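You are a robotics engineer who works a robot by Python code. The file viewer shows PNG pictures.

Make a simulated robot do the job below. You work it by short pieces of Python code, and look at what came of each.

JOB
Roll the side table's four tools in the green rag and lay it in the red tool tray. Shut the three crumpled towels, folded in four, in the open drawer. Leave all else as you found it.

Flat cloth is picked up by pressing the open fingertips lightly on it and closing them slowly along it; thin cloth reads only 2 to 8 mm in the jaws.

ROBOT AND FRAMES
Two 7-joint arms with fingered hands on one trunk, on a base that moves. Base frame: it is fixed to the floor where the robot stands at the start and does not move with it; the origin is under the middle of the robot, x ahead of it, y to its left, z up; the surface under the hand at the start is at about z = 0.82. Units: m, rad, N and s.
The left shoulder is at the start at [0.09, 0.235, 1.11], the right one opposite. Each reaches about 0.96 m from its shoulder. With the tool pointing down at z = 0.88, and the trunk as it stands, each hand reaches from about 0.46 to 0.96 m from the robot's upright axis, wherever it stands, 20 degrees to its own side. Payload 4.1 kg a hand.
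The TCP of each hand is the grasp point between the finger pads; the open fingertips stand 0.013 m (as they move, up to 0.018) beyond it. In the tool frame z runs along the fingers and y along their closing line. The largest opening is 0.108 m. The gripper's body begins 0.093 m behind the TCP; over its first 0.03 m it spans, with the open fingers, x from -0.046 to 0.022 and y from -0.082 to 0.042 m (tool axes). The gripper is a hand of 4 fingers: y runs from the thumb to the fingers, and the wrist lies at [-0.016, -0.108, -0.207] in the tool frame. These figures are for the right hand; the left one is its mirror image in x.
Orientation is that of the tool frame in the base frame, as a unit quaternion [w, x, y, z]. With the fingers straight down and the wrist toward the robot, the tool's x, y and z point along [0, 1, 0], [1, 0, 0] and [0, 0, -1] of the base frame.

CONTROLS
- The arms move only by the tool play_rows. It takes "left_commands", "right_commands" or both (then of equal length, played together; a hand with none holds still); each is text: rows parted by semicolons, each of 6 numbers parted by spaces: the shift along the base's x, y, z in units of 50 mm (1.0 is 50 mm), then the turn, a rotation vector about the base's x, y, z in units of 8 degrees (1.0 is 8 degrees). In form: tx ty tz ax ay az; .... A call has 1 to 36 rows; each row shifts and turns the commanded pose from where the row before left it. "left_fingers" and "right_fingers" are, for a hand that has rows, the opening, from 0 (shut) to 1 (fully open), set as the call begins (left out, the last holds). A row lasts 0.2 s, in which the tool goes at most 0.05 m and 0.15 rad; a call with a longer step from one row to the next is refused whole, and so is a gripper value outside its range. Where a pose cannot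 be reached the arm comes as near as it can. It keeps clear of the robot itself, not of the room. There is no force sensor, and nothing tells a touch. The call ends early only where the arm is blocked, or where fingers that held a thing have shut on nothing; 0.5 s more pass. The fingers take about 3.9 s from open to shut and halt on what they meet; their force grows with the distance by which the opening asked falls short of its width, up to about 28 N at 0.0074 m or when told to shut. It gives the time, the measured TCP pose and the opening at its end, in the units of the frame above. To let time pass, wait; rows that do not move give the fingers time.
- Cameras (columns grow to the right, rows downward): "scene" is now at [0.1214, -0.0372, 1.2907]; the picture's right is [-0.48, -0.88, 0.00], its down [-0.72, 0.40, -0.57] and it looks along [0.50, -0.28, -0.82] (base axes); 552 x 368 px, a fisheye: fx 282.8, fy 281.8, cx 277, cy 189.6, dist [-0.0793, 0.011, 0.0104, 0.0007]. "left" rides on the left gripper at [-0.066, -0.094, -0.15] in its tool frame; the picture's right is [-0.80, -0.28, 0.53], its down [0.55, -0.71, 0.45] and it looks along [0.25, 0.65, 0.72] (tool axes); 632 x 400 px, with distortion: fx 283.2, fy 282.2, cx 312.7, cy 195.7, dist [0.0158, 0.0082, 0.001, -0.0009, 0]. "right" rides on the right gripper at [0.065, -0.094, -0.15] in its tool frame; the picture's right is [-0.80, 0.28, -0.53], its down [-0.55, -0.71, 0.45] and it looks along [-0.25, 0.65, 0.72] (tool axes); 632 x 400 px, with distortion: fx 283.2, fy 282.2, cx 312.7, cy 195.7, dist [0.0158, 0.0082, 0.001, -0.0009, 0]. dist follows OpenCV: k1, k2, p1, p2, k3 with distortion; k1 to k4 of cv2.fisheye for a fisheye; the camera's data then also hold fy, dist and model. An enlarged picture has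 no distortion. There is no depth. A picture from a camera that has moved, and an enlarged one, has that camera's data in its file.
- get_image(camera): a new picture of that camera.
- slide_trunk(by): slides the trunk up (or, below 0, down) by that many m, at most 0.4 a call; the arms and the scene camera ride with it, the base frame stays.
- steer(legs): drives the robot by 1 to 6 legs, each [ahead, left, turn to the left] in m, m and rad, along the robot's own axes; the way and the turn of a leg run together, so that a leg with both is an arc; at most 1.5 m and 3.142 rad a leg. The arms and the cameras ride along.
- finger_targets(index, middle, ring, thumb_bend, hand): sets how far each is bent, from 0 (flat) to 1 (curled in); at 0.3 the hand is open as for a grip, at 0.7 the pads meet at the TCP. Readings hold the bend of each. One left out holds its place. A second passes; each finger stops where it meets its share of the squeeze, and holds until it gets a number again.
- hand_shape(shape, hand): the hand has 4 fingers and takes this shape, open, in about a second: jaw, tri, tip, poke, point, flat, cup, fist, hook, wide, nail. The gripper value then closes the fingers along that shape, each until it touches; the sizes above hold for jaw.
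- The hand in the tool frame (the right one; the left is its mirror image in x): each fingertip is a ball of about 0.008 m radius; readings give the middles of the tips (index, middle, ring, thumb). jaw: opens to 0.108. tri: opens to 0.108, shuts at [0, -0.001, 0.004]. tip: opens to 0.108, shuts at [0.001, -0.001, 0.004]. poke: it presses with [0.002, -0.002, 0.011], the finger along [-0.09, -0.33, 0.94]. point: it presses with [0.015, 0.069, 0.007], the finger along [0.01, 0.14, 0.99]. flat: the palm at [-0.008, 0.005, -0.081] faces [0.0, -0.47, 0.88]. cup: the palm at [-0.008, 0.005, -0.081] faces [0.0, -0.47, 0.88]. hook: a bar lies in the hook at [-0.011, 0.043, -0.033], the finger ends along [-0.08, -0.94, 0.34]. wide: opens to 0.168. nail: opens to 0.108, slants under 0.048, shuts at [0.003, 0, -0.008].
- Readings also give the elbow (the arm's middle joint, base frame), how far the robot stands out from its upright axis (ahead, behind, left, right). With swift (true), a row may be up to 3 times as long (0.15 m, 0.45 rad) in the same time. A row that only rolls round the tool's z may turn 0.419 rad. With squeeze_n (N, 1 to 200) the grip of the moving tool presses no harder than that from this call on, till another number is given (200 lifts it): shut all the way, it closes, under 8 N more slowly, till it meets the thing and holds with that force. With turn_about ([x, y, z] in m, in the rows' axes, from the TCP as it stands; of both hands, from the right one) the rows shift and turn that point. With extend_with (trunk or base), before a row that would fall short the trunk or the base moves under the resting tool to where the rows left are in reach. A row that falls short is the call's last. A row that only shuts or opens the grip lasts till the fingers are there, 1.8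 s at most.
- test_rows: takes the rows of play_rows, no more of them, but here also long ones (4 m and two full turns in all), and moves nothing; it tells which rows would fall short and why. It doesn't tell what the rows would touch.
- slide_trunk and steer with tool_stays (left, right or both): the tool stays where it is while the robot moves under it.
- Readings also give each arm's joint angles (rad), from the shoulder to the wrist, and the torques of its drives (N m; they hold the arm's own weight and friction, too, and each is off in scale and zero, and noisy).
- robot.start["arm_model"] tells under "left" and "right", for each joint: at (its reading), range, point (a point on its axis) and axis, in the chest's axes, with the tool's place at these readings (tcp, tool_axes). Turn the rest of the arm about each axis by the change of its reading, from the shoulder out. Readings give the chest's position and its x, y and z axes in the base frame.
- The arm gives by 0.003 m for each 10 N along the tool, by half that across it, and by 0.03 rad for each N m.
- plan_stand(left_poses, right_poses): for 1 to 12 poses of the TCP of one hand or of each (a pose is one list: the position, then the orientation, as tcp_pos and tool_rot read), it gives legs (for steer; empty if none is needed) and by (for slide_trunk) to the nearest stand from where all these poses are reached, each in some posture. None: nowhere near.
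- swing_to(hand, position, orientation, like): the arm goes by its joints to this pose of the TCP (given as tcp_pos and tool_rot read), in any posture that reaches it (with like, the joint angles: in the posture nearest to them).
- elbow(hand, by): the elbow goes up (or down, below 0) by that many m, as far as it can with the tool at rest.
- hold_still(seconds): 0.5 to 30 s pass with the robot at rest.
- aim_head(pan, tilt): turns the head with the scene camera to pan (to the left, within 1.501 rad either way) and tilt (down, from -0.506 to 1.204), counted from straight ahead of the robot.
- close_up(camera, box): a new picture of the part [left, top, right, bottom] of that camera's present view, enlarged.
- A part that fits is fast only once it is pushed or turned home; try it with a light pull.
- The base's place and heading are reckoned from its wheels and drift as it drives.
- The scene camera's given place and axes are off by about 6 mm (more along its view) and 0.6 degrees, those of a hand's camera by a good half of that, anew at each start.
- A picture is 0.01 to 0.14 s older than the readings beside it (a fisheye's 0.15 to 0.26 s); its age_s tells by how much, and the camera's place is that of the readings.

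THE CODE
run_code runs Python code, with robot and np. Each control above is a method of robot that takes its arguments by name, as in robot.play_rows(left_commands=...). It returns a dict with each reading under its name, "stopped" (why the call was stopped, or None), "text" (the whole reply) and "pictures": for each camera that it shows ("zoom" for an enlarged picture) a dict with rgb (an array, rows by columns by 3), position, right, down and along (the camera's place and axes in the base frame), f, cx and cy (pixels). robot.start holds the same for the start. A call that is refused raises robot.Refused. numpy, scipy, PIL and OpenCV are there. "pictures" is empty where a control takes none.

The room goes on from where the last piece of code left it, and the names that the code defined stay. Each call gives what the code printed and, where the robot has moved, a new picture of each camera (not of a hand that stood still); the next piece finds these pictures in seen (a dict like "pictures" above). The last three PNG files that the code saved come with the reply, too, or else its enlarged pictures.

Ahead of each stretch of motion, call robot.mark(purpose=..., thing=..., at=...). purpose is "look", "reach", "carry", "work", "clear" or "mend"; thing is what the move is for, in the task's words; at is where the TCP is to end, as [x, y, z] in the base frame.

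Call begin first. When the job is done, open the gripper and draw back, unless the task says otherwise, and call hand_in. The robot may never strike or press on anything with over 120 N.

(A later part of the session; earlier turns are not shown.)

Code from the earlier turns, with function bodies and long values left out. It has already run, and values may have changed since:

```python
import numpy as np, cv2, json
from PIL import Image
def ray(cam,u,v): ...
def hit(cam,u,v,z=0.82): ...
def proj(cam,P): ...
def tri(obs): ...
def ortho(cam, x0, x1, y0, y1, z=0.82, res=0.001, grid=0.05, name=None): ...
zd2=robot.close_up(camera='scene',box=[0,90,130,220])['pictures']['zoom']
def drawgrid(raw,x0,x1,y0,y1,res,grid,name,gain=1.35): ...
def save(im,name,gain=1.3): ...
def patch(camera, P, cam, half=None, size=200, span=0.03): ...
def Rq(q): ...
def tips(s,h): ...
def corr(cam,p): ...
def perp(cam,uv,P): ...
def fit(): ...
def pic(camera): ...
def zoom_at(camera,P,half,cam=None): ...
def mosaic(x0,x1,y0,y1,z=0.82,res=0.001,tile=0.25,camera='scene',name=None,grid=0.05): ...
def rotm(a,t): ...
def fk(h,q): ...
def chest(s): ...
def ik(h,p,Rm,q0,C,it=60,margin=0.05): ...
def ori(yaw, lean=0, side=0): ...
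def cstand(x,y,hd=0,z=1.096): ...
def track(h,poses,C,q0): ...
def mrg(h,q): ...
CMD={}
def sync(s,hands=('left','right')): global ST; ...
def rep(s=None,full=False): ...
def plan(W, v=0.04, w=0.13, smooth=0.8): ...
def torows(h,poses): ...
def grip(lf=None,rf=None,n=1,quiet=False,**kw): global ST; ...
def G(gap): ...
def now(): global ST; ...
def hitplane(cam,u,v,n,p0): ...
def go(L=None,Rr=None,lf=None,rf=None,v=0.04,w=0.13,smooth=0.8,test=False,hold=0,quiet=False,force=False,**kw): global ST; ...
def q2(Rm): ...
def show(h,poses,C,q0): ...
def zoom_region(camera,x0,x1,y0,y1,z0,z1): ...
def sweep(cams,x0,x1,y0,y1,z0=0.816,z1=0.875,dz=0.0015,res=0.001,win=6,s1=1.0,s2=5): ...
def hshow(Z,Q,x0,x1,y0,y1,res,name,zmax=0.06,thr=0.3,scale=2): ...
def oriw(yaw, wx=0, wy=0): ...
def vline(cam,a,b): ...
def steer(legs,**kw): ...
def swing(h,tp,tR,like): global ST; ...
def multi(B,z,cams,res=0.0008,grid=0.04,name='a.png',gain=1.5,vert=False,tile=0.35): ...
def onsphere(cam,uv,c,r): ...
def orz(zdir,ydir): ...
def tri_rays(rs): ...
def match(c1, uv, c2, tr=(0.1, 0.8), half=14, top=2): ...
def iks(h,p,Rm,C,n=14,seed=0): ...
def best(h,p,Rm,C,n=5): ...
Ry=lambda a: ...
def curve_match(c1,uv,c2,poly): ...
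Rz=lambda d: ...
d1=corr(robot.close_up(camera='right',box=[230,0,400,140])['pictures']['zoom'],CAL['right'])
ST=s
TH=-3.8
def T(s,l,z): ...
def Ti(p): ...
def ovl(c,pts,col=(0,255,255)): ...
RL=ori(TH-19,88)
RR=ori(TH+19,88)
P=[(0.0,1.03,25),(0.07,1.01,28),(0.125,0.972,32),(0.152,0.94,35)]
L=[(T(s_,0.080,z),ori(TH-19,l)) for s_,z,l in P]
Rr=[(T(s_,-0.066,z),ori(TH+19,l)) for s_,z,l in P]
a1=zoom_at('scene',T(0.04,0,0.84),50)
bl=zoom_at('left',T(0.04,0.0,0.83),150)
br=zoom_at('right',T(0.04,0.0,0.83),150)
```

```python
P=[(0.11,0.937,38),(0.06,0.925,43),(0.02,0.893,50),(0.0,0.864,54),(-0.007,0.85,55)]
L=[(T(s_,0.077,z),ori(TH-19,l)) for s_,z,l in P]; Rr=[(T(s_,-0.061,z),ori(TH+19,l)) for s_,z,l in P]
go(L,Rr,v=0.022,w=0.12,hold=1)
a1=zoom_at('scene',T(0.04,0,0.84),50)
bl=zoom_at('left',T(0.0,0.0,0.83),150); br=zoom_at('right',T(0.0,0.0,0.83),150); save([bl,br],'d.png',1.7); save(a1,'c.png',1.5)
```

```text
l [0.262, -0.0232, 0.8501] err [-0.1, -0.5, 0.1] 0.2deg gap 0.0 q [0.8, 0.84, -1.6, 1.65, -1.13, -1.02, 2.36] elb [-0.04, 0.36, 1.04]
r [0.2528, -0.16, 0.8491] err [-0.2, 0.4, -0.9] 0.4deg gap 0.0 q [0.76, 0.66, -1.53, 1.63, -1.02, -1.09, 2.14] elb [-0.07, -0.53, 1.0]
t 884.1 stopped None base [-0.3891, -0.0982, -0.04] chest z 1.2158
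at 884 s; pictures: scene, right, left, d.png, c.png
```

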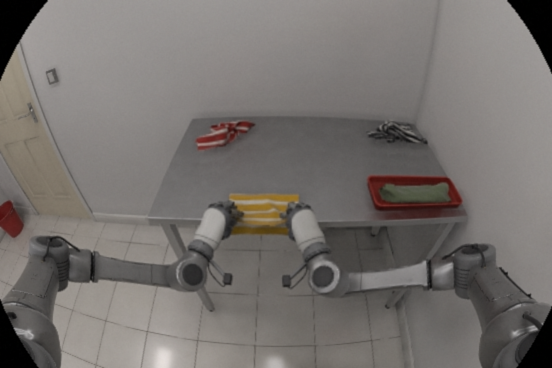

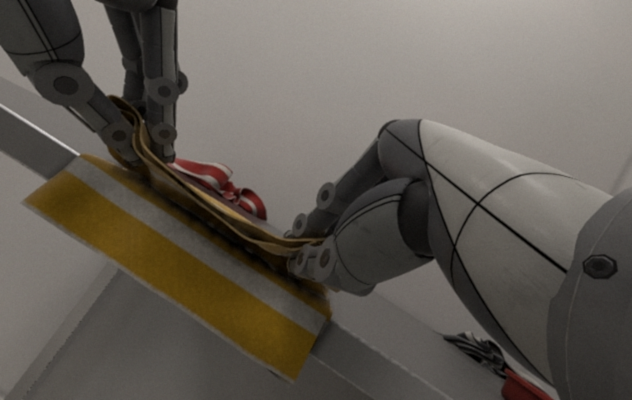

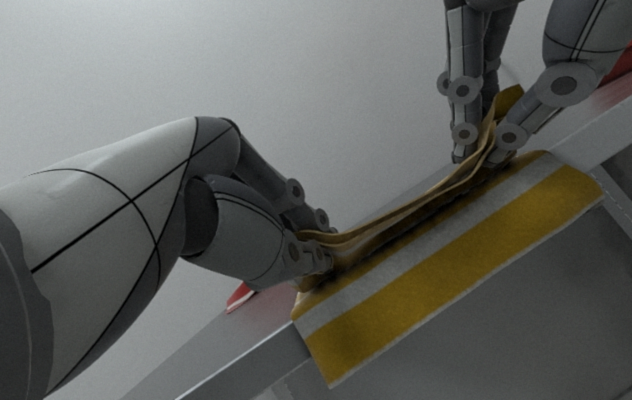

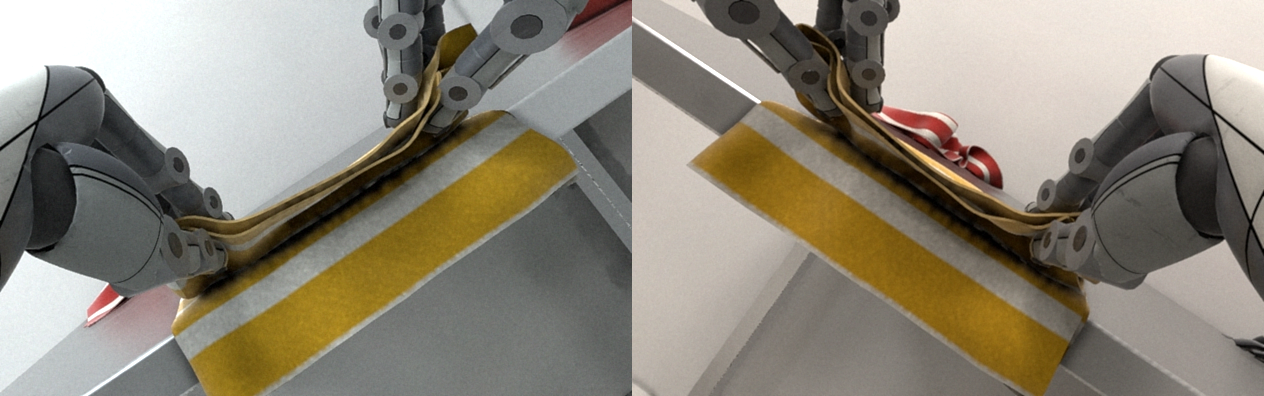

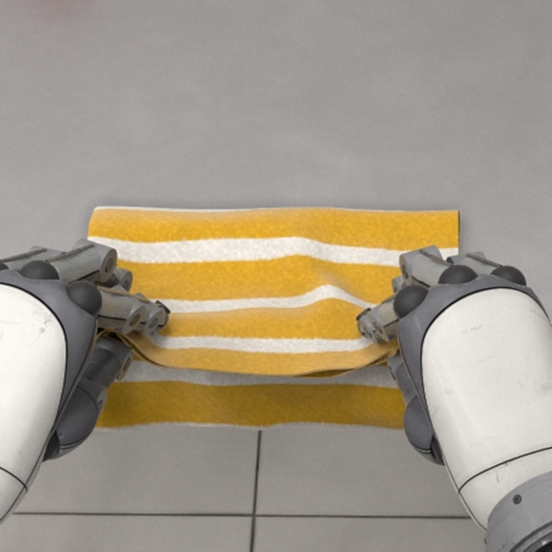

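```python
cl=pic('left'); cr=pic('right')
print(Ti(tri([(cl,331,388),(br,687-632,166)])[0]),Ti(tri([(bl,577,168),(cr,294,382)])[0]))
robot.mark(purpose='clear',thing='yellow towel',at=T(-0.08,0.08,0.81).round(3).tolist())
go([(T(-0.007,0.077,0.847),ori(TH-19,55))],[(T(-0.007,-0.061,0.847),ori(TH+19,55))],lf=G(0.02),rf=G(0.02),v=0.01,hold=3,quiet=True)
P=[(-0.035,0.845,60),(-0.065,0.838,70),(-0.082,0.815,84)]
L=[(T(s_,0.080,z),ori(TH-19,l)) for s_,z,l in P]; Rr=[(T(s_,-0.064,z),ori(TH+19,l)) for s_,z,l in P]
go(L,Rr,v=0.018,w=0.1,hold=1)
a1=zoom_at('scene',T(0.04,0,0.84),45)
bl=zoom_at('left',T(-0.01,0.0,0.81),130); br=zoom_at('right',T(-0.01,0.0,0.81),130); save([bl,br],'d.png',1.7); save(a1,'c.png',1.5)
```

```text
[-0.0148  0.1089  0.78  ] [-0.0247 -0.091   0.787 ]
l [0.187, -0.0152, 0.815] err [-0.5, -0.5, 0.0] 0.4deg gap 0.022 q [0.61, 0.65, -1.62, 1.27, -1.66, -1.52, 2.66] elb [-0.08, 0.31, 0.96]
r [0.1778, -0.1577, 0.8146] err [-0.1, 0.7, -0.4] 0.3deg gap 0.022 q [0.6, 0.49, -1.59, 1.24, -1.62, -1.51, 2.5] elb [-0.11, -0.48, 0.93]
t 888.1 stopped None base [-0.3891, -0.0982, -0.04] chest z 1.2164
at 888 s; pictures: scene, right, left, d.png, c.png
```

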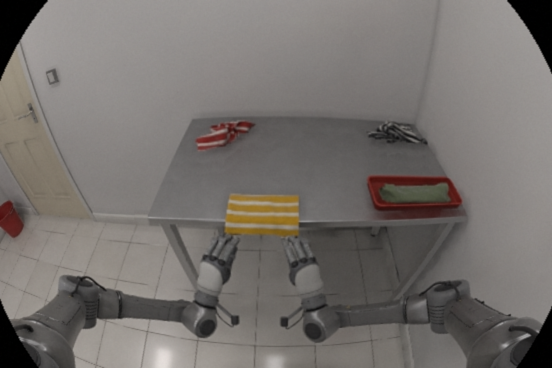

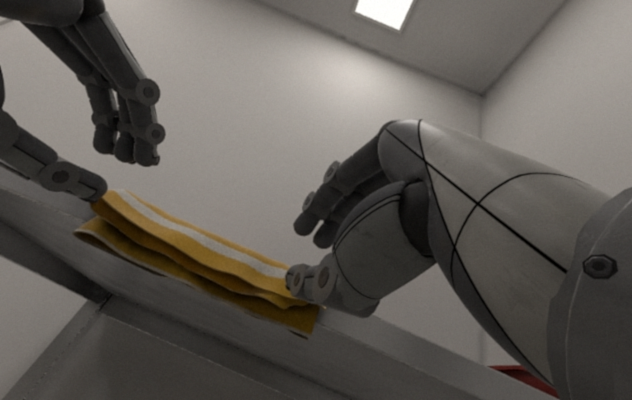

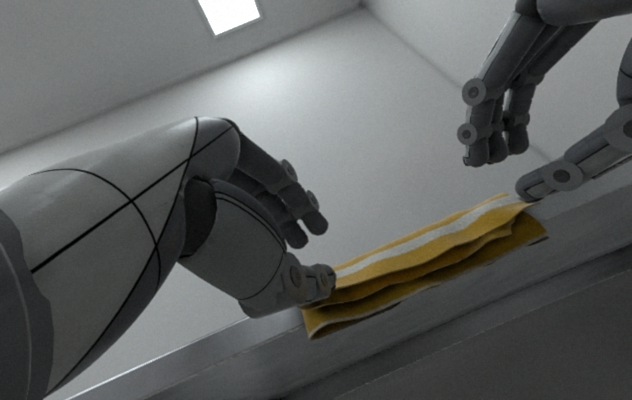

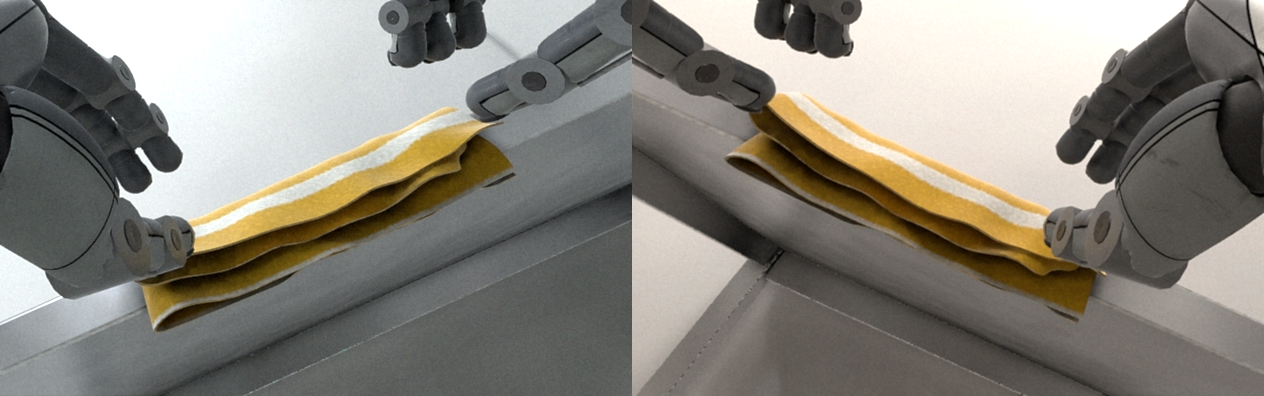

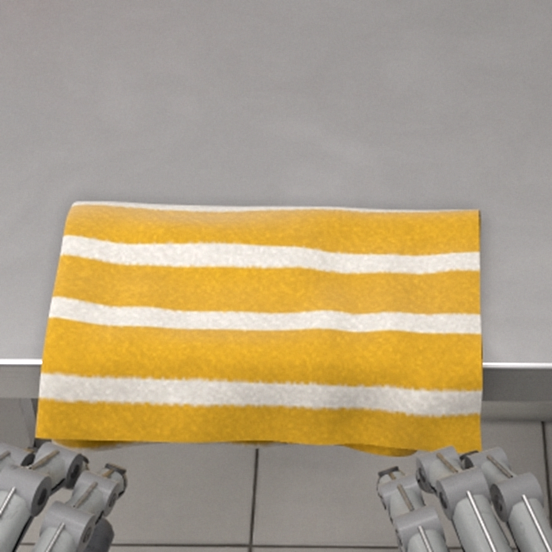

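```python
robot.mark(purpose='reach',thing='yellow towel',at=T(-0.017,0.079,0.828).round(3).tolist())
ll,lr=0.079,-0.061
def both(P,**k): return go([(T(s_,ll,z),RL) for s_,z in P],[(T(s_,lr,z),RR) for s_,z in P],**k)
both([(-0.07,0.808)],lf=G(0.075),rf=G(0.075),v=0.004,hold=5,quiet=True)
print([Ti(t) for t in tips(ST,'left')][3],[Ti(t) for t in tips(ST,'right')][3])
both([(-0.03,0.808),(0.002,0.809),(0.0,0.827),(-0.017,0.830),(-0.018,0.85)],v=0.012,smooth=0.3)
print([Ti(t) for t in tips(ST,'left')],[Ti(t) for t in tips(ST,'right')])
a1=zoom_at('scene',T(0.04,0,0.84),45)
bl=zoom_at('left',T(-0.01,0.0,0.81),130); br=zoom_at('right',T(-0.01,0.0,0.81),130); save([bl,br],'d.png',1.7); save(a1,'c.png',1.5)
```

```text
[-0.0678  0.0824  0.7635] [-0.0676 -0.0646  0.7628]
l [0.2508, -0.0209, 0.8498] err [-0.5, -0.9, -0.2] 0.2deg gap 0.0752 q [0.7, 0.62, -1.59, 1.17, -1.63, -1.5, 2.74] elb [-0.05, 0.29, 0.98]
r [0.2417, -0.1589, 0.8493] err [-0.3, 0.8, -0.7] 0.1deg gap 0.0745 q [0.7, 0.46, -1.55, 1.13, -1.6, -1.49, 2.59] elb [-0.08, -0.47, 0.95]
t 893.3 stopped None base [-0.3891, -0.0982, -0.04] chest z 1.2164
[array([-0.0164,  0.0676,  0.8943]), array([-0.01  ,  0.0861,  0.8943]), array([-0.0082,  0.1039,  0.8963]), array([-0.016 ,  0.0821,  0.8053])] [array([-0.0161, -0.0518,  0.8935]), array([-0.0102, -0.0667,  0.8941]), array([-0.0071, -0.0863,  0.8952]), array([-0.0155, -0.0647,  0.8035])]
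at 893 s; pictures: scene, right, left, d.png, c.png
```

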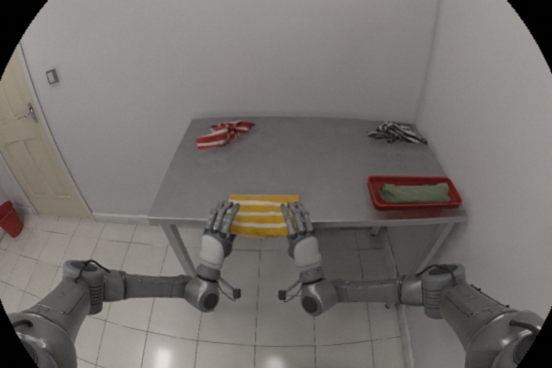

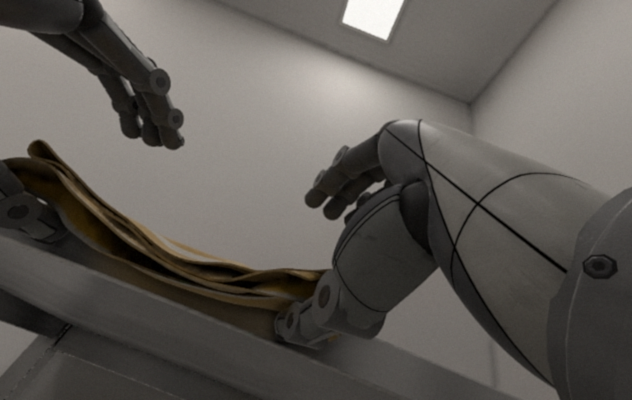

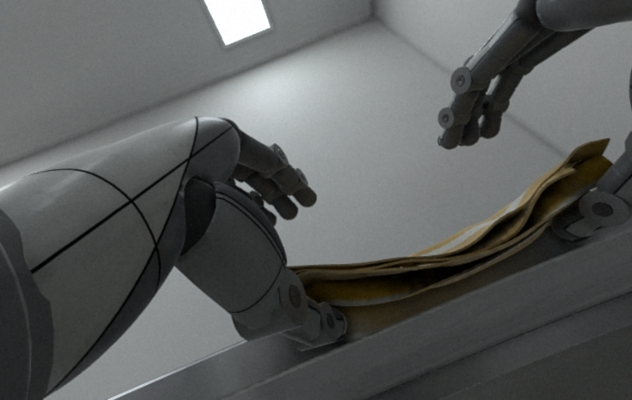

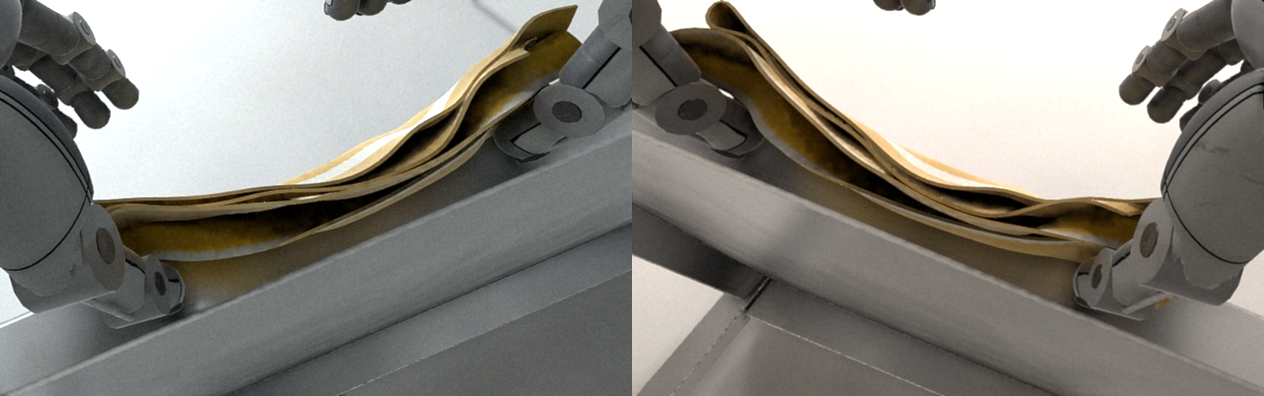

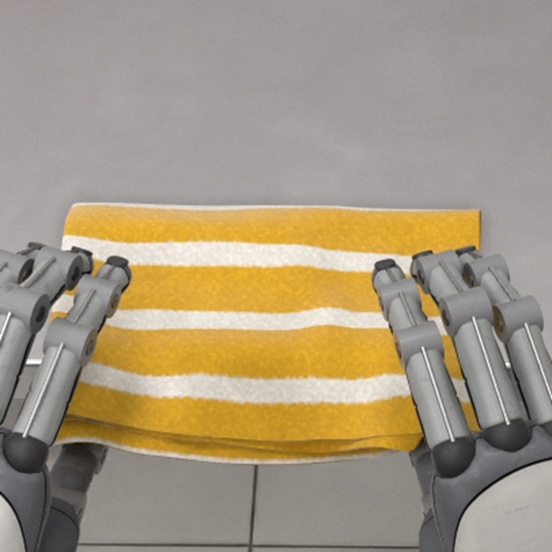

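```python
ll,lr=0.078,-0.060
both([(-0.018,0.829)],lf=0,rf=0,v=0.002,hold=4,squeeze_n=12,quiet=True); rep(full=True)
a1=zoom_at('scene',T(0.04,0,0.84),45)
bl=zoom_at('left',T(-0.02,0.0,0.83),130); br=zoom_at('right',T(-0.02,0.0,0.83),130); save([bl,br],'d.png',1.7); save(a1,'c.png',1.5)
# drawer geometry from the earlier views
for n,uv in [('front top near',(172,88)),('front top far',(236,284)),('front bot near',(114,89)),('front bot far',(188,281)),('side top far back',(303,138)),('side top near back',(205,52))]:
    print(n,[np.round(hit(d1,*uv,z),2)[:2] for z in (0.3,0.4,0.45,0.5)])
print(tri([(d1,236,284),(zd2,531,436)]))
```

```text
l [0.2509, -0.0221, 0.8291] err [-0.3, -1.1, 0.1] 0.3deg gap 0.0 q [0.69, 0.57, -1.59, 1.08, -1.64, -1.52, 2.79] elb [-0.05, 0.28, 0.96]
   tips [[-0.008, 0.0017, 0.0042], [0.0097, 0.0023, 0.007], [0.0272, 0.0005, 0.0012], [-0.0001, -0.0141, 0.0041]] bend [0.7, 0.71, 0.72, 0.68] tq [19.95, 5.89, 4.32, 4.87, 0.52, -0.81, 0.06]
r [0.242, -0.1585, 0.8289] err [-0.1, 0.2, -0.1] 0.1deg gap 0.0 q [0.68, 0.42, -1.56, 1.04, -1.61, -1.5, 2.64] elb [-0.08, -0.46, 0.94]
   tips [[0.0097, 0.0017, 0.0039], [-0.0086, 0.0038, 0.0068], [-0.0273, 0.0014, 0.0013], [-0.0002, -0.0142, 0.0034]] bend [0.7, 0.7, 0.71, 0.7] tq [15.97, 4.57, 5.19, 3.05, 0.29, -0.62, 0.08]
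t 900.2 stopped None base [-0.3891, -0.0982, -0.04] chest z 1.2164
front top near [array([-0.79,  0.49]), array([-0.66,  0.4 ]), array([-0.6 ,  0.36]), array([-0.54,  0.32])]
front top far [array([-0.75,  0.98]), array([-0.63,  0.85]), array([-0.57,  0.78]), array([-0.51,  0.72])]
front bot near [array([-0.63,  0.38]), array([-0.52,  0.31]), array([-0.46,  0.27]), array([-0.41,  0.23])]
front bot far [array([-0.59,  0.82]), array([-0.49,  0.7 ]), array([-0.43,  0.64]), array([-0.38,  0.59])]
side top far back [array([-1.25,  0.93]), array([-1.08,  0.8 ]), array([-1.  ,  0.74]), array([-0.91,  0.68])]
side top near back [array([-0.94,  0.51]), array([-0.8 ,  0.42]), array([-0.73,  0.38]), array([-0.66,  0.33])]
(array([-0.5639092 ,  0.77107806,  0.45588475]), [0.0047, 0.0047])
at 900 s; pictures: scene, right, left, d.png, c.png
```

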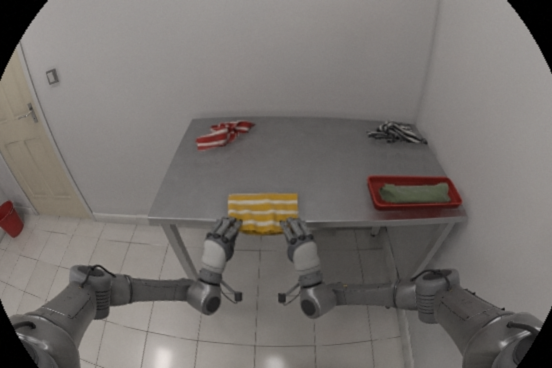

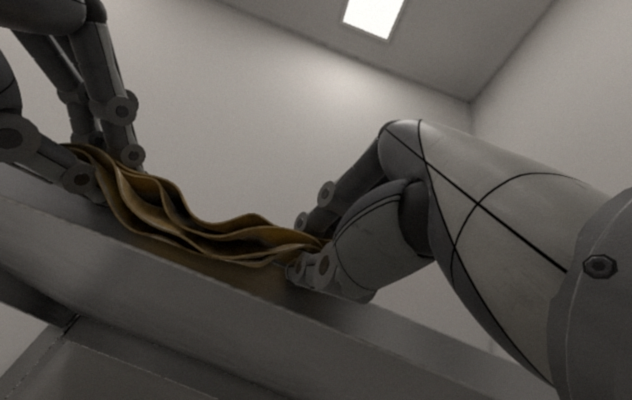

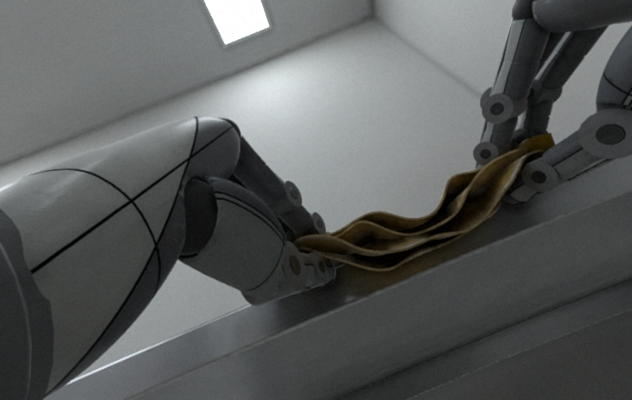

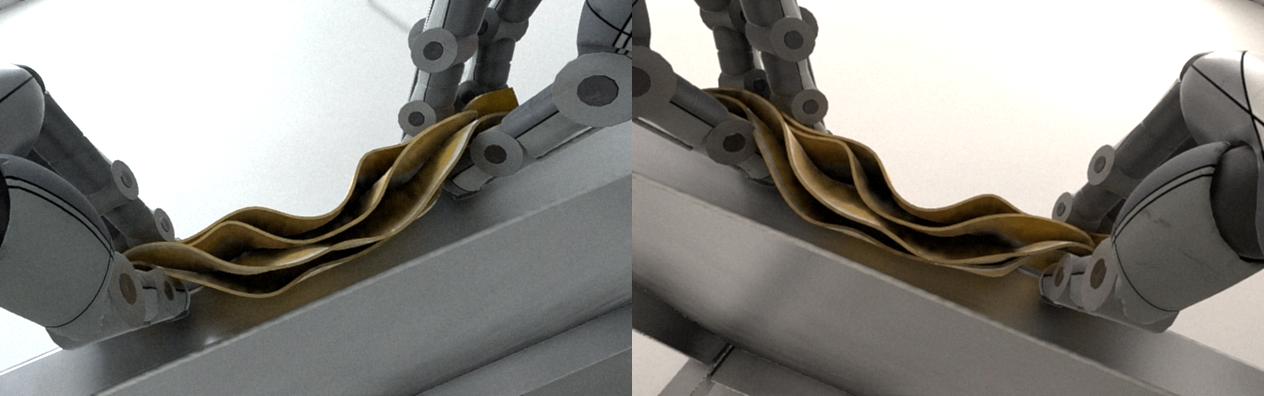

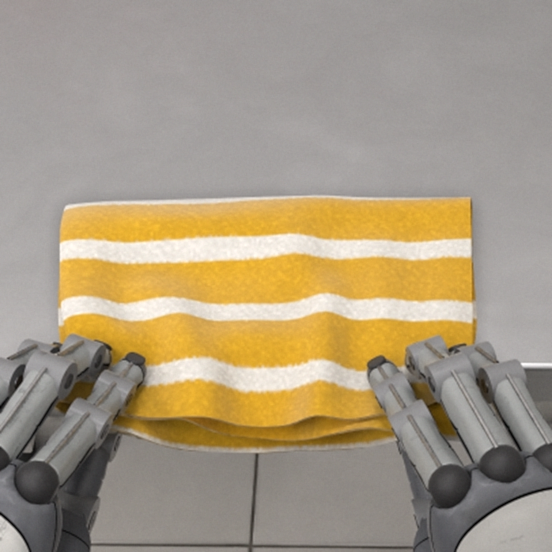

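```python
def arc(p0,p1):
    d=np.array(p1[:2])-np.array(p0[:2]); th=p1[2]-p0[2]; h=p0[2]+th/2
    b=np.array([d[0]*np.cos(h)+d[1]*np.sin(h),-d[0]*np.sin(h)+d[1]*np.cos(h)])/np.sinc(th/2/np.pi)
    return [round(float(b[0]),4),round(float(b[1]),4),round(float(th),4)]
def drive(*pts):
    p=list(ST['robot x, y, heading']); legs=[]
    for q in pts:
        q=[q[0],q[1],np.radians(q[2])]; q[2]=p[2]+(q[2]-p[2]+np.pi)%(2*np.pi)-np.pi
        legs.append(arc(p,q)); p=q
    print(legs); return steer(legs)
robot.mark(purpose='carry',thing='yellow towel',at=[-0.85,0.65,0.38])
P=[(-0.022,0.88,80),(-0.035,0.95,60),(-0.05,1.0,45)]
go([(T(s_,0.082,z),ori(TH-19,l)) for s_,z,l in P],[(T(s_,-0.064,z),ori(TH+19,l)) for s_,z,l in P],v=0.025,w=0.11,hold=1)
print(ST['stands out'])
a1=zoom_at('scene',T(-0.04,0,0.94),50)
bl=zoom_at('left',T(-0.04,0.0,0.95),150); save([a1,bl],'d.png',1.6)
```

```text
l [0.2189, -0.0158, 0.9997] err [-0.6, -0.9, -0.3] 0.1deg gap 0.0 q [1.0, 1.09, -1.57, 2.21, -0.58, -1.07, 1.92] elb [-0.04, 0.41, 1.15]
r [0.2098, -0.1602, 0.9993] err [-0.1, 0.3, -0.7] 0.3deg gap 0.0 q [0.9, 0.81, -1.42, 2.19, -0.49, -1.26, 1.67] elb [-0.05, -0.57, 1.07]
t 902.9 stopped None base [-0.3891, -0.0982, -0.04] chest z 1.216
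[0.63, 0.29, 0.6, 0.52]
at 903 s; pictures: scene, right, left, d.png
```

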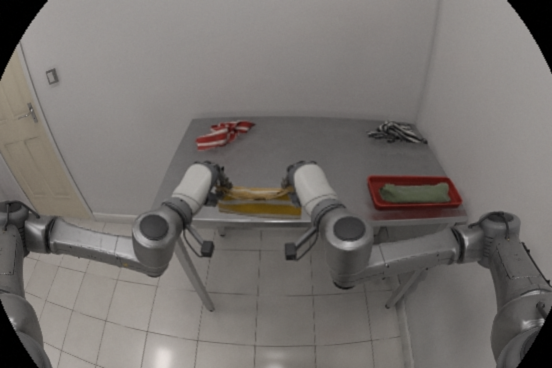

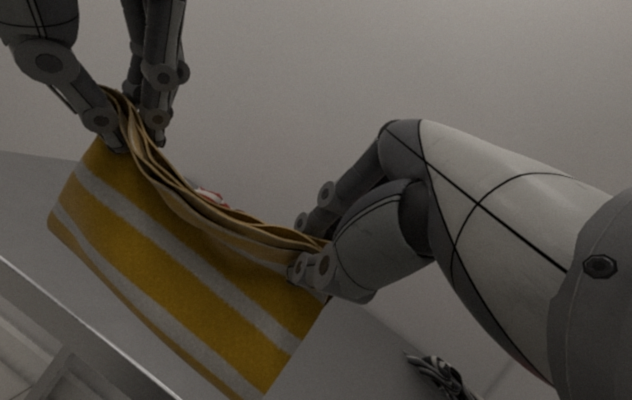

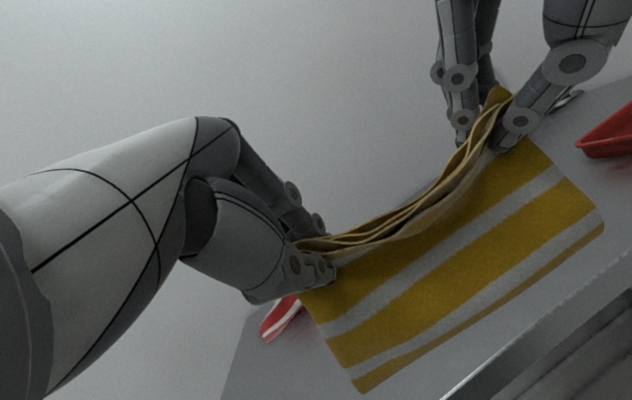

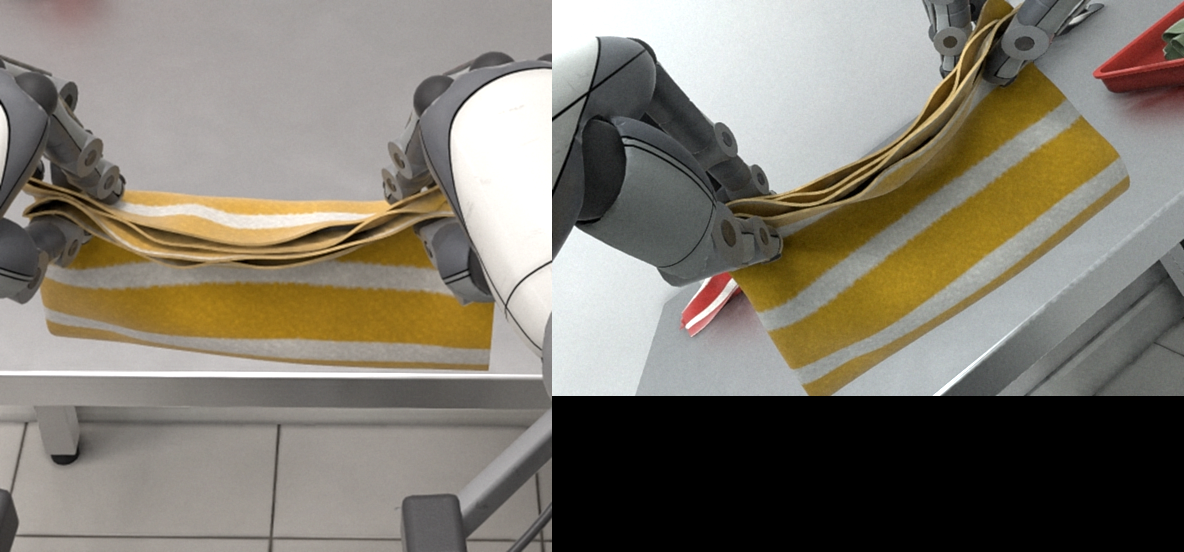

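```python
drive((-0.22,0.15,88),(-0.14,0.535,176.2))
s=robot.aim_head(pan=0,tilt=0.95); ST=s
cs=pic('scene')
print(ST['robot x, y, heading'])
dz=zoom_at('scene',(-0.8,0.58,0.4),90); save(dz,'c.png',1.4)
```

```text
[[0.3254, 0.0744, 1.5759], [0.2566, -0.3511, 1.5394]]
l [-0.7573, 0.4411, 0.9997] err [0.0, 0.0, 0.0] 0.0deg gap 0.0 q [0.99, 1.09, -1.57, 2.21, -0.58, -1.07, 1.92] elb [-0.5, 0.02, 1.15]
r [-0.7494, 0.5853, 0.9993] err [0.0, 0.0, 0.0] 0.0deg gap 0.0 q [0.9, 0.81, -1.42, 2.19, -0.5, -1.27, 1.67] elb [-0.5, 1.0, 1.07]
t 913.5 stopped None base [-0.1457, 0.5325, 3.113] chest z 1.216
[-0.1457, 0.5325, 3.113]
at 915 s; pictures: scene, right, left, c.png
```

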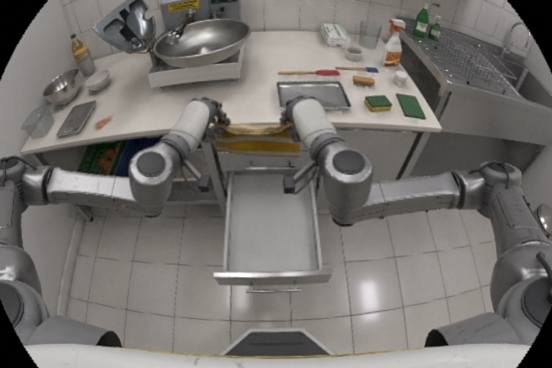

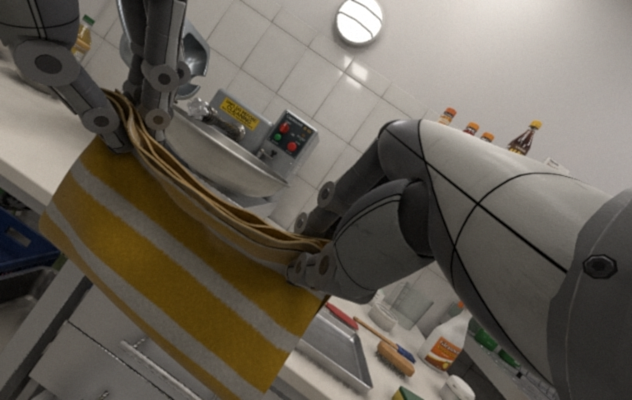

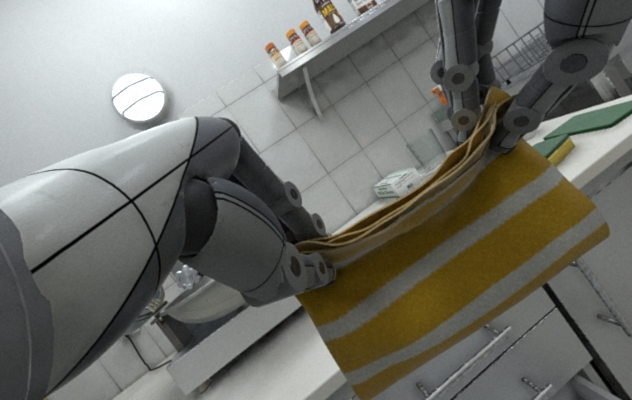

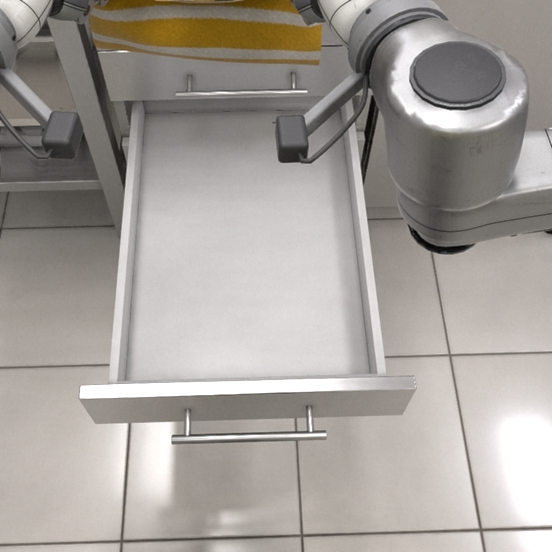

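```python
print(tri([(dz,416,378),(d1,236,284)]),tri([(dz,81,386),(d1,172,88)]))
s=robot.slide_trunk(by=-0.38); sync(s,['left','right']); ST=s; rep()
dz2=zoom_at('scene',(-0.8,0.57,0.4),150); save(dz2,'c.png',1.4)
```

```text
(array([-0.57415062,  0.76251192,  0.45811483]), [0.0182, 0.0182]) (array([-0.58192568,  0.3362735 ,  0.47513909]), [0.01, 0.01])
l [-0.7569, 0.4409, 0.6204] err [0.0, 0.0, 0.0] 0.0deg gap 0.0 q [0.99, 1.09, -1.57, 2.21, -0.59, -1.06, 1.93] elb [-0.5, 0.02, 0.77]
r [-0.7488, 0.5852, 0.6197] err [0.0, 0.0, 0.0] 0.0deg gap 0.0 q [0.9, 0.81, -1.42, 2.19, -0.5, -1.26, 1.66] elb [-0.5, 1.0, 0.69]
t 920.9 stopped None base [-0.1457, 0.5325, 3.113] chest z 0.8373
at 921 s; pictures: scene, right, left, c.png
```

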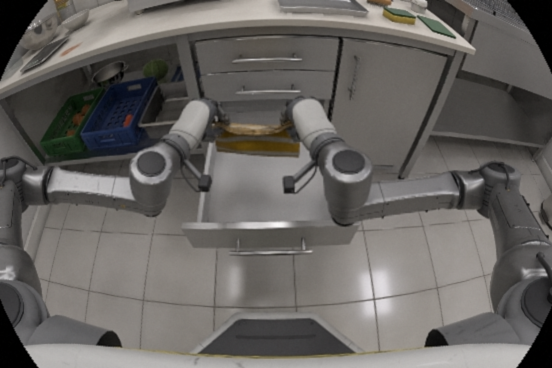

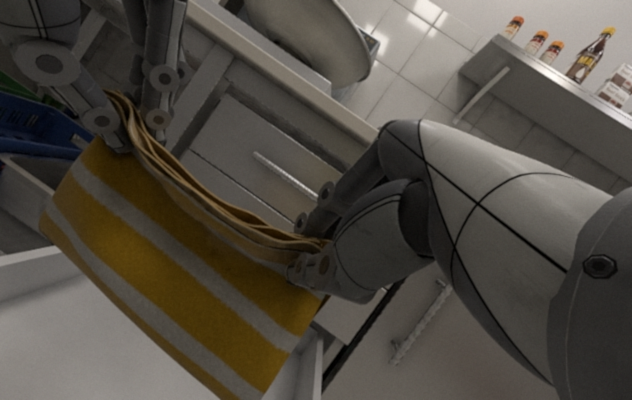

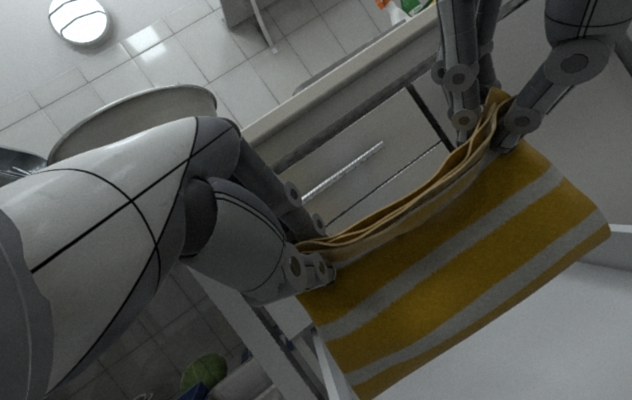

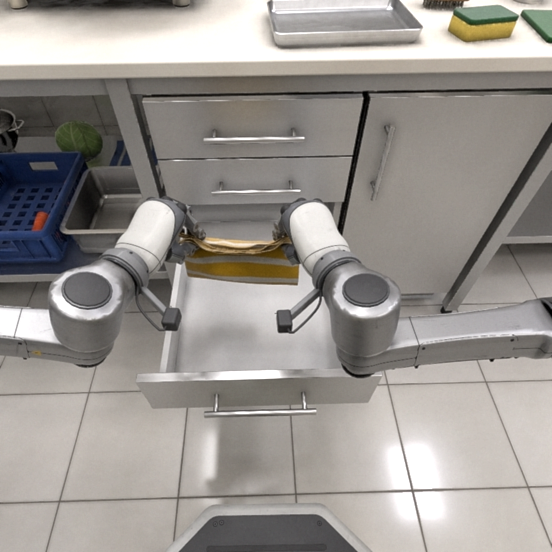

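```python
e1=zoom_at('scene',(-0.62,0.40,0.43),40); e2=zoom_at('scene',(-0.62,0.70,0.43),50); e3=zoom_at('scene',(-1.0,0.57,0.48),50)
save([e1,e2],'c.png',1.3); save([e3,Image.fromarray(dz['rgb']).__array__()],'d.png',1.3)
def t2(n,a,b): r=tri([a,b]); print(n,np.round(r[0],3),r[1])
t2('front top L',(dz,81,386),(dz2,138,374))
t2('front bot L',(dz,95,423),(dz2,153,408))
t2('front bot R',(dz,403,414),(dz2,367,402))
t2('handle L',(dz,172,439),(dz2,204,414)); t2('handle R',(dz,327,435),(dz2,317,412))
t2('upper handle L',(dz,176,94),(dz2,212,192)); t2('upper handle R',(dz,308,91),(dz2,301,191))
```

```text
Traceback (most recent call last):
  File "code290", line 2, in <module>
    save([e1,e2],'c.png',1.3); save([e3,Image.fromarray(dz['rgb']).__array__()],'d.png',1.3)
                                        ^^^^^^^^^^^^^^^^^^^^^^^^^^^^^^^^^^^^
AttributeError: 'Image' object has no attribute '__array__'
at 921 s; pictures: c.png
```

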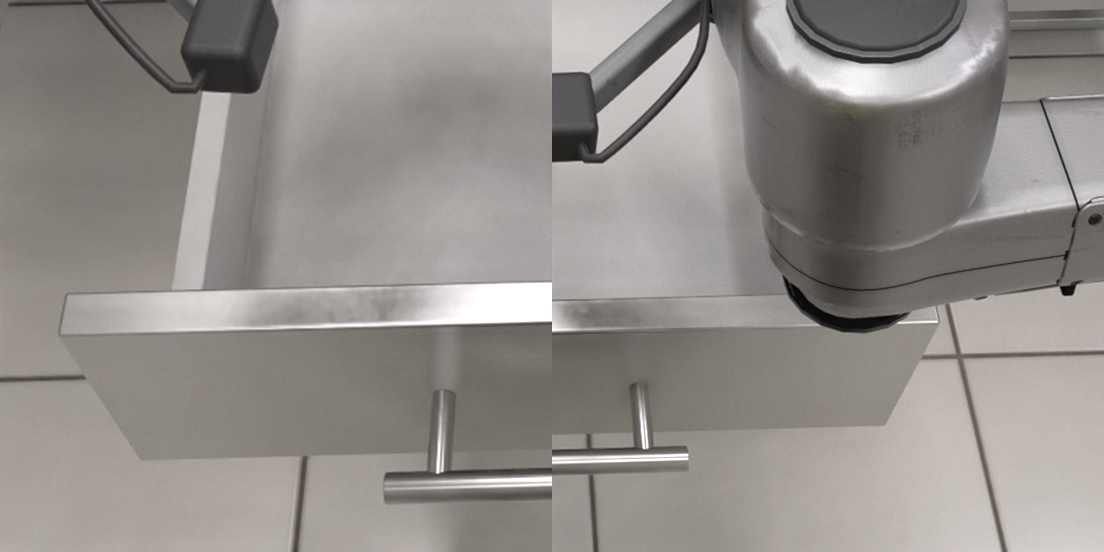

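```python
def t2(n,*a): r=tri(list(a)); print(n,np.round(r[0],3),r[1]); return r[0]
FL=t2('front top L inner',(dz,81,386),(e1,66,294))
t2('front top L outer',(dz,79,398),(e1,60,334))
FR=t2('front top R outer',(dz,417,389),(e2,939-552,323))
t2('front bot L',(dz,95,423),(e1,141,460))
t2('front bot R',(dz,403,414),(e2,886-552,425))
t2('handle L',(dz,172,439),(e1,386,488)); t2('handle R',(dz,327,435),(e2,689-552,459))
t2('upper handle L',(dz,176,94),(dz2,212,192)); t2('upper handle R',(dz,308,91),(dz2,301,191))
cr=pic('right'); cl=pic('left')
f1=zoom_at('right',(-0.95,0.42,0.40),70); f2=zoom_at('left',(-0.95,0.73,0.40),70); f3=zoom_at('right',(-1.0,0.73,0.42),60)
dzz=cv2.resize(dz['rgb'][60:420,60:420],(720,720))
save([f1,f2],'c.png',1.5); save([e3,f3],'d.png',1.4); save(dzz,'e.png',1.3)
```

```text
front top L inner [-0.594  0.325  0.461] [0.0011, 0.0011]
front top L outer [-0.581  0.323  0.454] [0.0008, 0.0008]
front top R outer [-0.578  0.752  0.449] [0.0006, 0.0006]
front bot L [-0.583  0.321  0.334] [0.0009, 0.0009]
front bot R [-0.58   0.754  0.329] [0.0, 0.0]
handle L [-0.543  0.435  0.392] [0.0009, 0.0009]
handle R [-0.541  0.638  0.389] [0.0005, 0.0005]
upper handle L [-1.015  0.442  0.523] [0.0, 0.0]
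upper handle R [-1.016  0.643  0.519] [0.0001, 0.0001]
at 921 s; pictures: c.png, d.png, e.png
```

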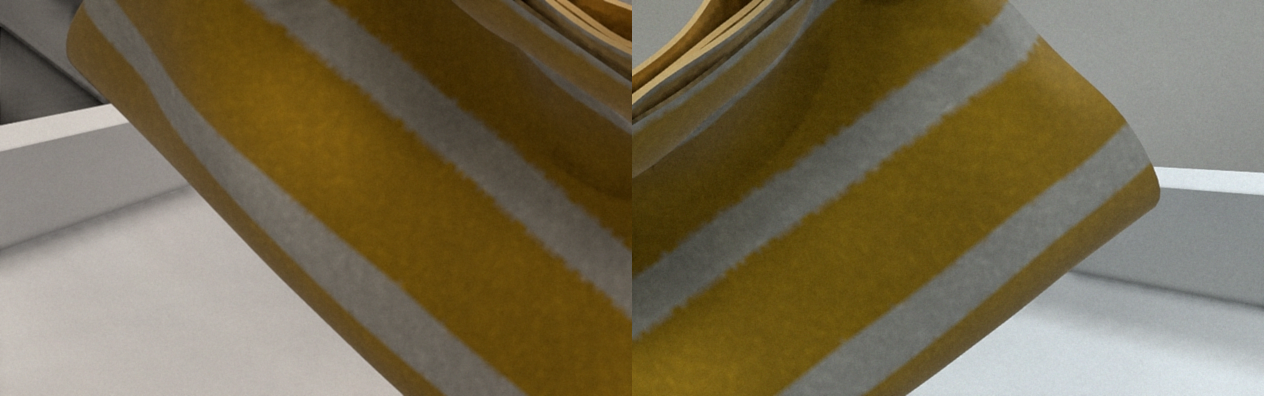

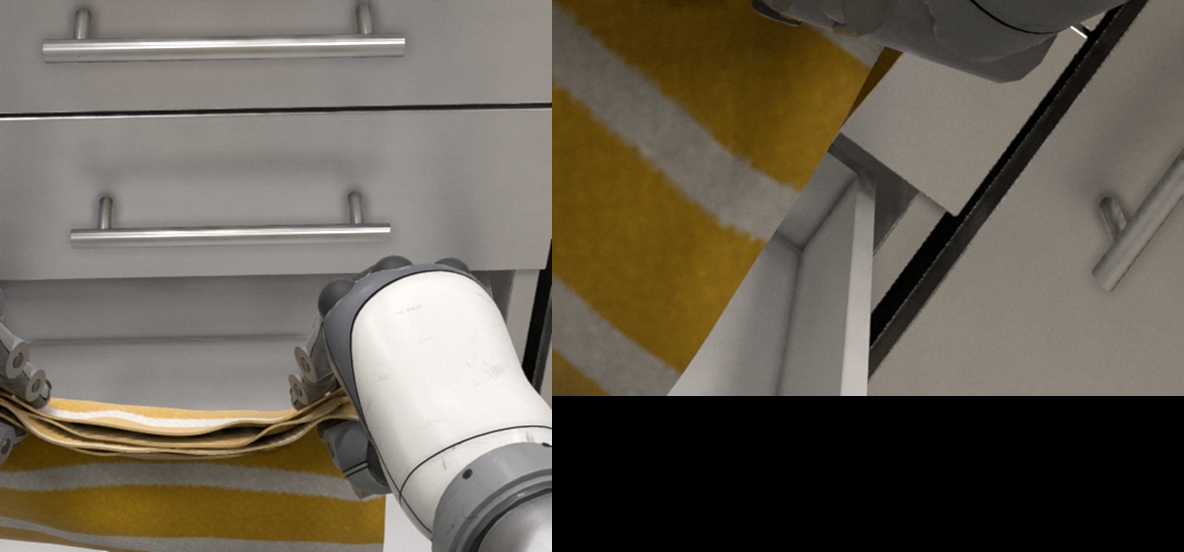

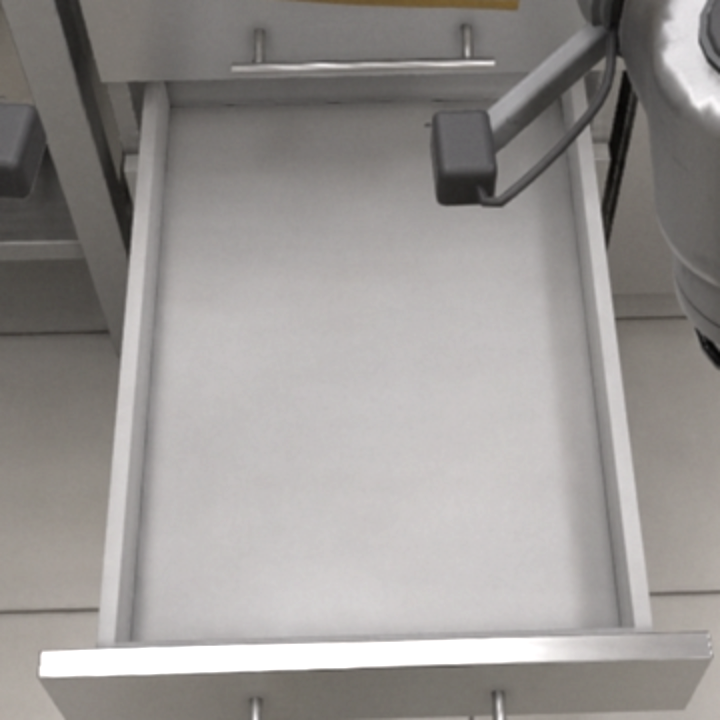

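```python
def ray_(c,u,v):
    p=np.array(c['position']); q=hitplane(c,u,v,np.array(c['along']),p+np.array(c['along'])); return p,(q-p)/np.linalg.norm(q-p)
def line2(c1,a1_,b1_,c2,a2_,b2_):
    p,r1=ray_(c1,*a1_); _,r2=ray_(c1,*b1_); n=np.cross(r1,r2)
    return [np.round(hitplane(c2,*uv,n/np.linalg.norm(n),p),3) for uv in (a2_,b2_)]
E=lambda u,v:(60+u/2,60+v/2)
print('left floor',line2(dz,E(170,106),E(133,640),f1,(0,248),(188,185)))
print('left top inner',line2(dz,E(165,85),E(115,645),f1,(0,153),(130,121)))
print('right floor',line2(dz,E(572,200),E(620,628),f2,(1070-632,273),(1263-632,307)))
print('right top inner',line2(dz,E(580,200),E(634,628),f2,(1160-632,189),(1263-632,191)))
print('back floor',[np.round(hit(dz,*E(u,v),0.35),3) for u,v in [(170,106),(400,100)]], np.round(hit(f3,251,250,0.35),3))
```

```text
left floor [array([-0.848,  0.372,  0.381]), array([-0.932,  0.372,  0.381])]
left top inner [array([-0.822,  0.372,  0.434]), array([-0.868,  0.373,  0.436])]
right floor [array([-0.894,  0.71 ,  0.379]), array([-0.823,  0.709,  0.381])]
right top inner [array([-0.831,  0.708,  0.435]), array([-0.799,  0.707,  0.438])]
back floor [array([-1.117,  0.369,  0.35 ]), array([-1.115,  0.574,  0.35 ])] [-1.144  0.726  0.35 ]
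at 921 s; pictures: none, as the robot has not moved
```

```python
DH=179.4; DO=np.array([-0.597,0.538])
def D(s,l,z):
    a=np.array([np.cos(np.radians(DH)),np.sin(np.radians(DH))]); return np.array([*(DO+s*a+l*np.array([-a[1],a[0]])),z])
def Di(p):
    a=np.array([np.cos(np.radians(DH)),np.sin(np.radians(DH))]); d=np.array(p[:2])-DO; return np.round([d@a,d@np.array([-a[1],a[0]]),p[2]],4)
print(Di(hit(dz,*E(400,100),0.38)),Di(hit(f3,251,250,0.38)),np.linalg.norm(CMD['left'][0]-CMD['right'][0]))
robot.mark(purpose='carry',thing='yellow towel',at=D(0.362,0.072,0.408).round(3).tolist())
def dpath(P,hw=0.0725,toe=19,l0=0): return [(D(s_,l0+hw,z),ori(DH-toe,l)) for s_,z,l in P],[(D(s_,l0-hw,z),ori(DH+toe,l)) for s_,z,l in P]
L,Rr=dpath([(0.29,0.57,45),(0.36,0.497,45),(0.345,0.462,35),(0.335,0.432,26),(0.345,0.414,22),(0.362,0.408,20)])
C=chest(ST)
show('left',L,C,np.array(ST['left_joint angles'])); show('right',Rr,C,np.array(ST['right_joint angles']))
go(L[:3],Rr[:3],v=0.025,w=0.1,hold=1)
a1=zoom_at('scene',D(0.3,0,0.42),110)
bl=zoom_at('left',D(0.38,0.0,0.42),150); br=zoom_at('right',D(0.38,0.0,0.42),150); save([bl,br],'d.png',1.7); save(a1,'c.png',1.4)
```

```text
[ 0.4952 -0.0298  0.38  ] [ 0.4928 -0.1675  0.38  ] 0.1445288552504309
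l [-0.89  0.47  0.57] err 0.000 [ 1.02  0.85 -1.5   1.7  -0.58 -0.83  2.02] elb [-0.54  0.09  0.73]
l [-0.96  0.47  0.5 ] err 0.000 [ 0.95  0.67 -1.41  1.25 -0.84 -0.59  2.24] elb [-0.55  0.14  0.68]
l [-0.94  0.47  0.46] err 0.000 [ 0.98  0.67 -1.49  1.3  -0.54 -0.57  2.04] elb [-0.55  0.14  0.69]
l [-0.93  0.47  0.43] err 0.000 [ 1.05  0.66 -1.6   1.32 -0.27 -0.56  1.91] elb [-0.57  0.15  0.7 ]
l [-0.94  0.47  0.41] err 0.000 [ 1.08  0.62 -1.65  1.24 -0.15 -0.5   1.86] elb [-0.57  0.17  0.7 ]
l [-0.96  0.47  0.41] err 0.000 [ 1.11  0.58 -1.68  1.14 -0.07 -0.44  1.82] elb [-0.58  0.18  0.71]
r [-0.89  0.61  0.57] err 0.000 [ 0.92  0.77 -1.34  1.67 -0.56 -0.77  1.87] elb [-0.51  0.98  0.69]
r [-0.96  0.61  0.5 ] err 0.000 [ 0.86  0.58 -1.23  1.2  -0.87 -0.49  2.1 ] elb [-0.52  0.92  0.64]
r [-0.94  0.61  0.46] err 0.000 [ 0.91  0.6  -1.35  1.27 -0.51 -0.52  1.87] elb [-0.52  0.93  0.66]
r [-0.93  0.61  0.43] err 0.000 [ 0.99  0.6  -1.49  1.29 -0.23 -0.54  1.75] elb [-0.54  0.92  0.68]
r [-0.94  0.61  0.41] err 0.000 [ 1.03  0.57 -1.55  1.21 -0.1  -0.49  1.71] elb [-0.55  0.9   0.69]
r [-0.96  0.61  0.41] err 0.000 [ 1.07  0.53 -1.58  1.11 -0.01 -0.44  1.67] elb [-0.56  0.89  0.69]
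l [-0.9425, 0.4696, 0.4611] err [0.2, 0.5, -0.9] 0.3deg gap 0.0 q [1.03, 0.7, -1.58, 1.33, -0.55, -0.61, 2.13] elb [-0.56, 0.14, 0.7]
r [-0.9416, 0.6143, 0.461] err [-0.4, 0.2, -1.0] 0.2deg gap 0.0 q [0.95, 0.62, -1.42, 1.29, -0.52, -0.55, 1.94] elb [-0.53, 0.93, 0.67]
t 924.7 stopped None base [-0.1457, 0.5325, 3.113] chest z 0.8352
at 925 s; pictures: scene, right, left, d.png, c.png
```

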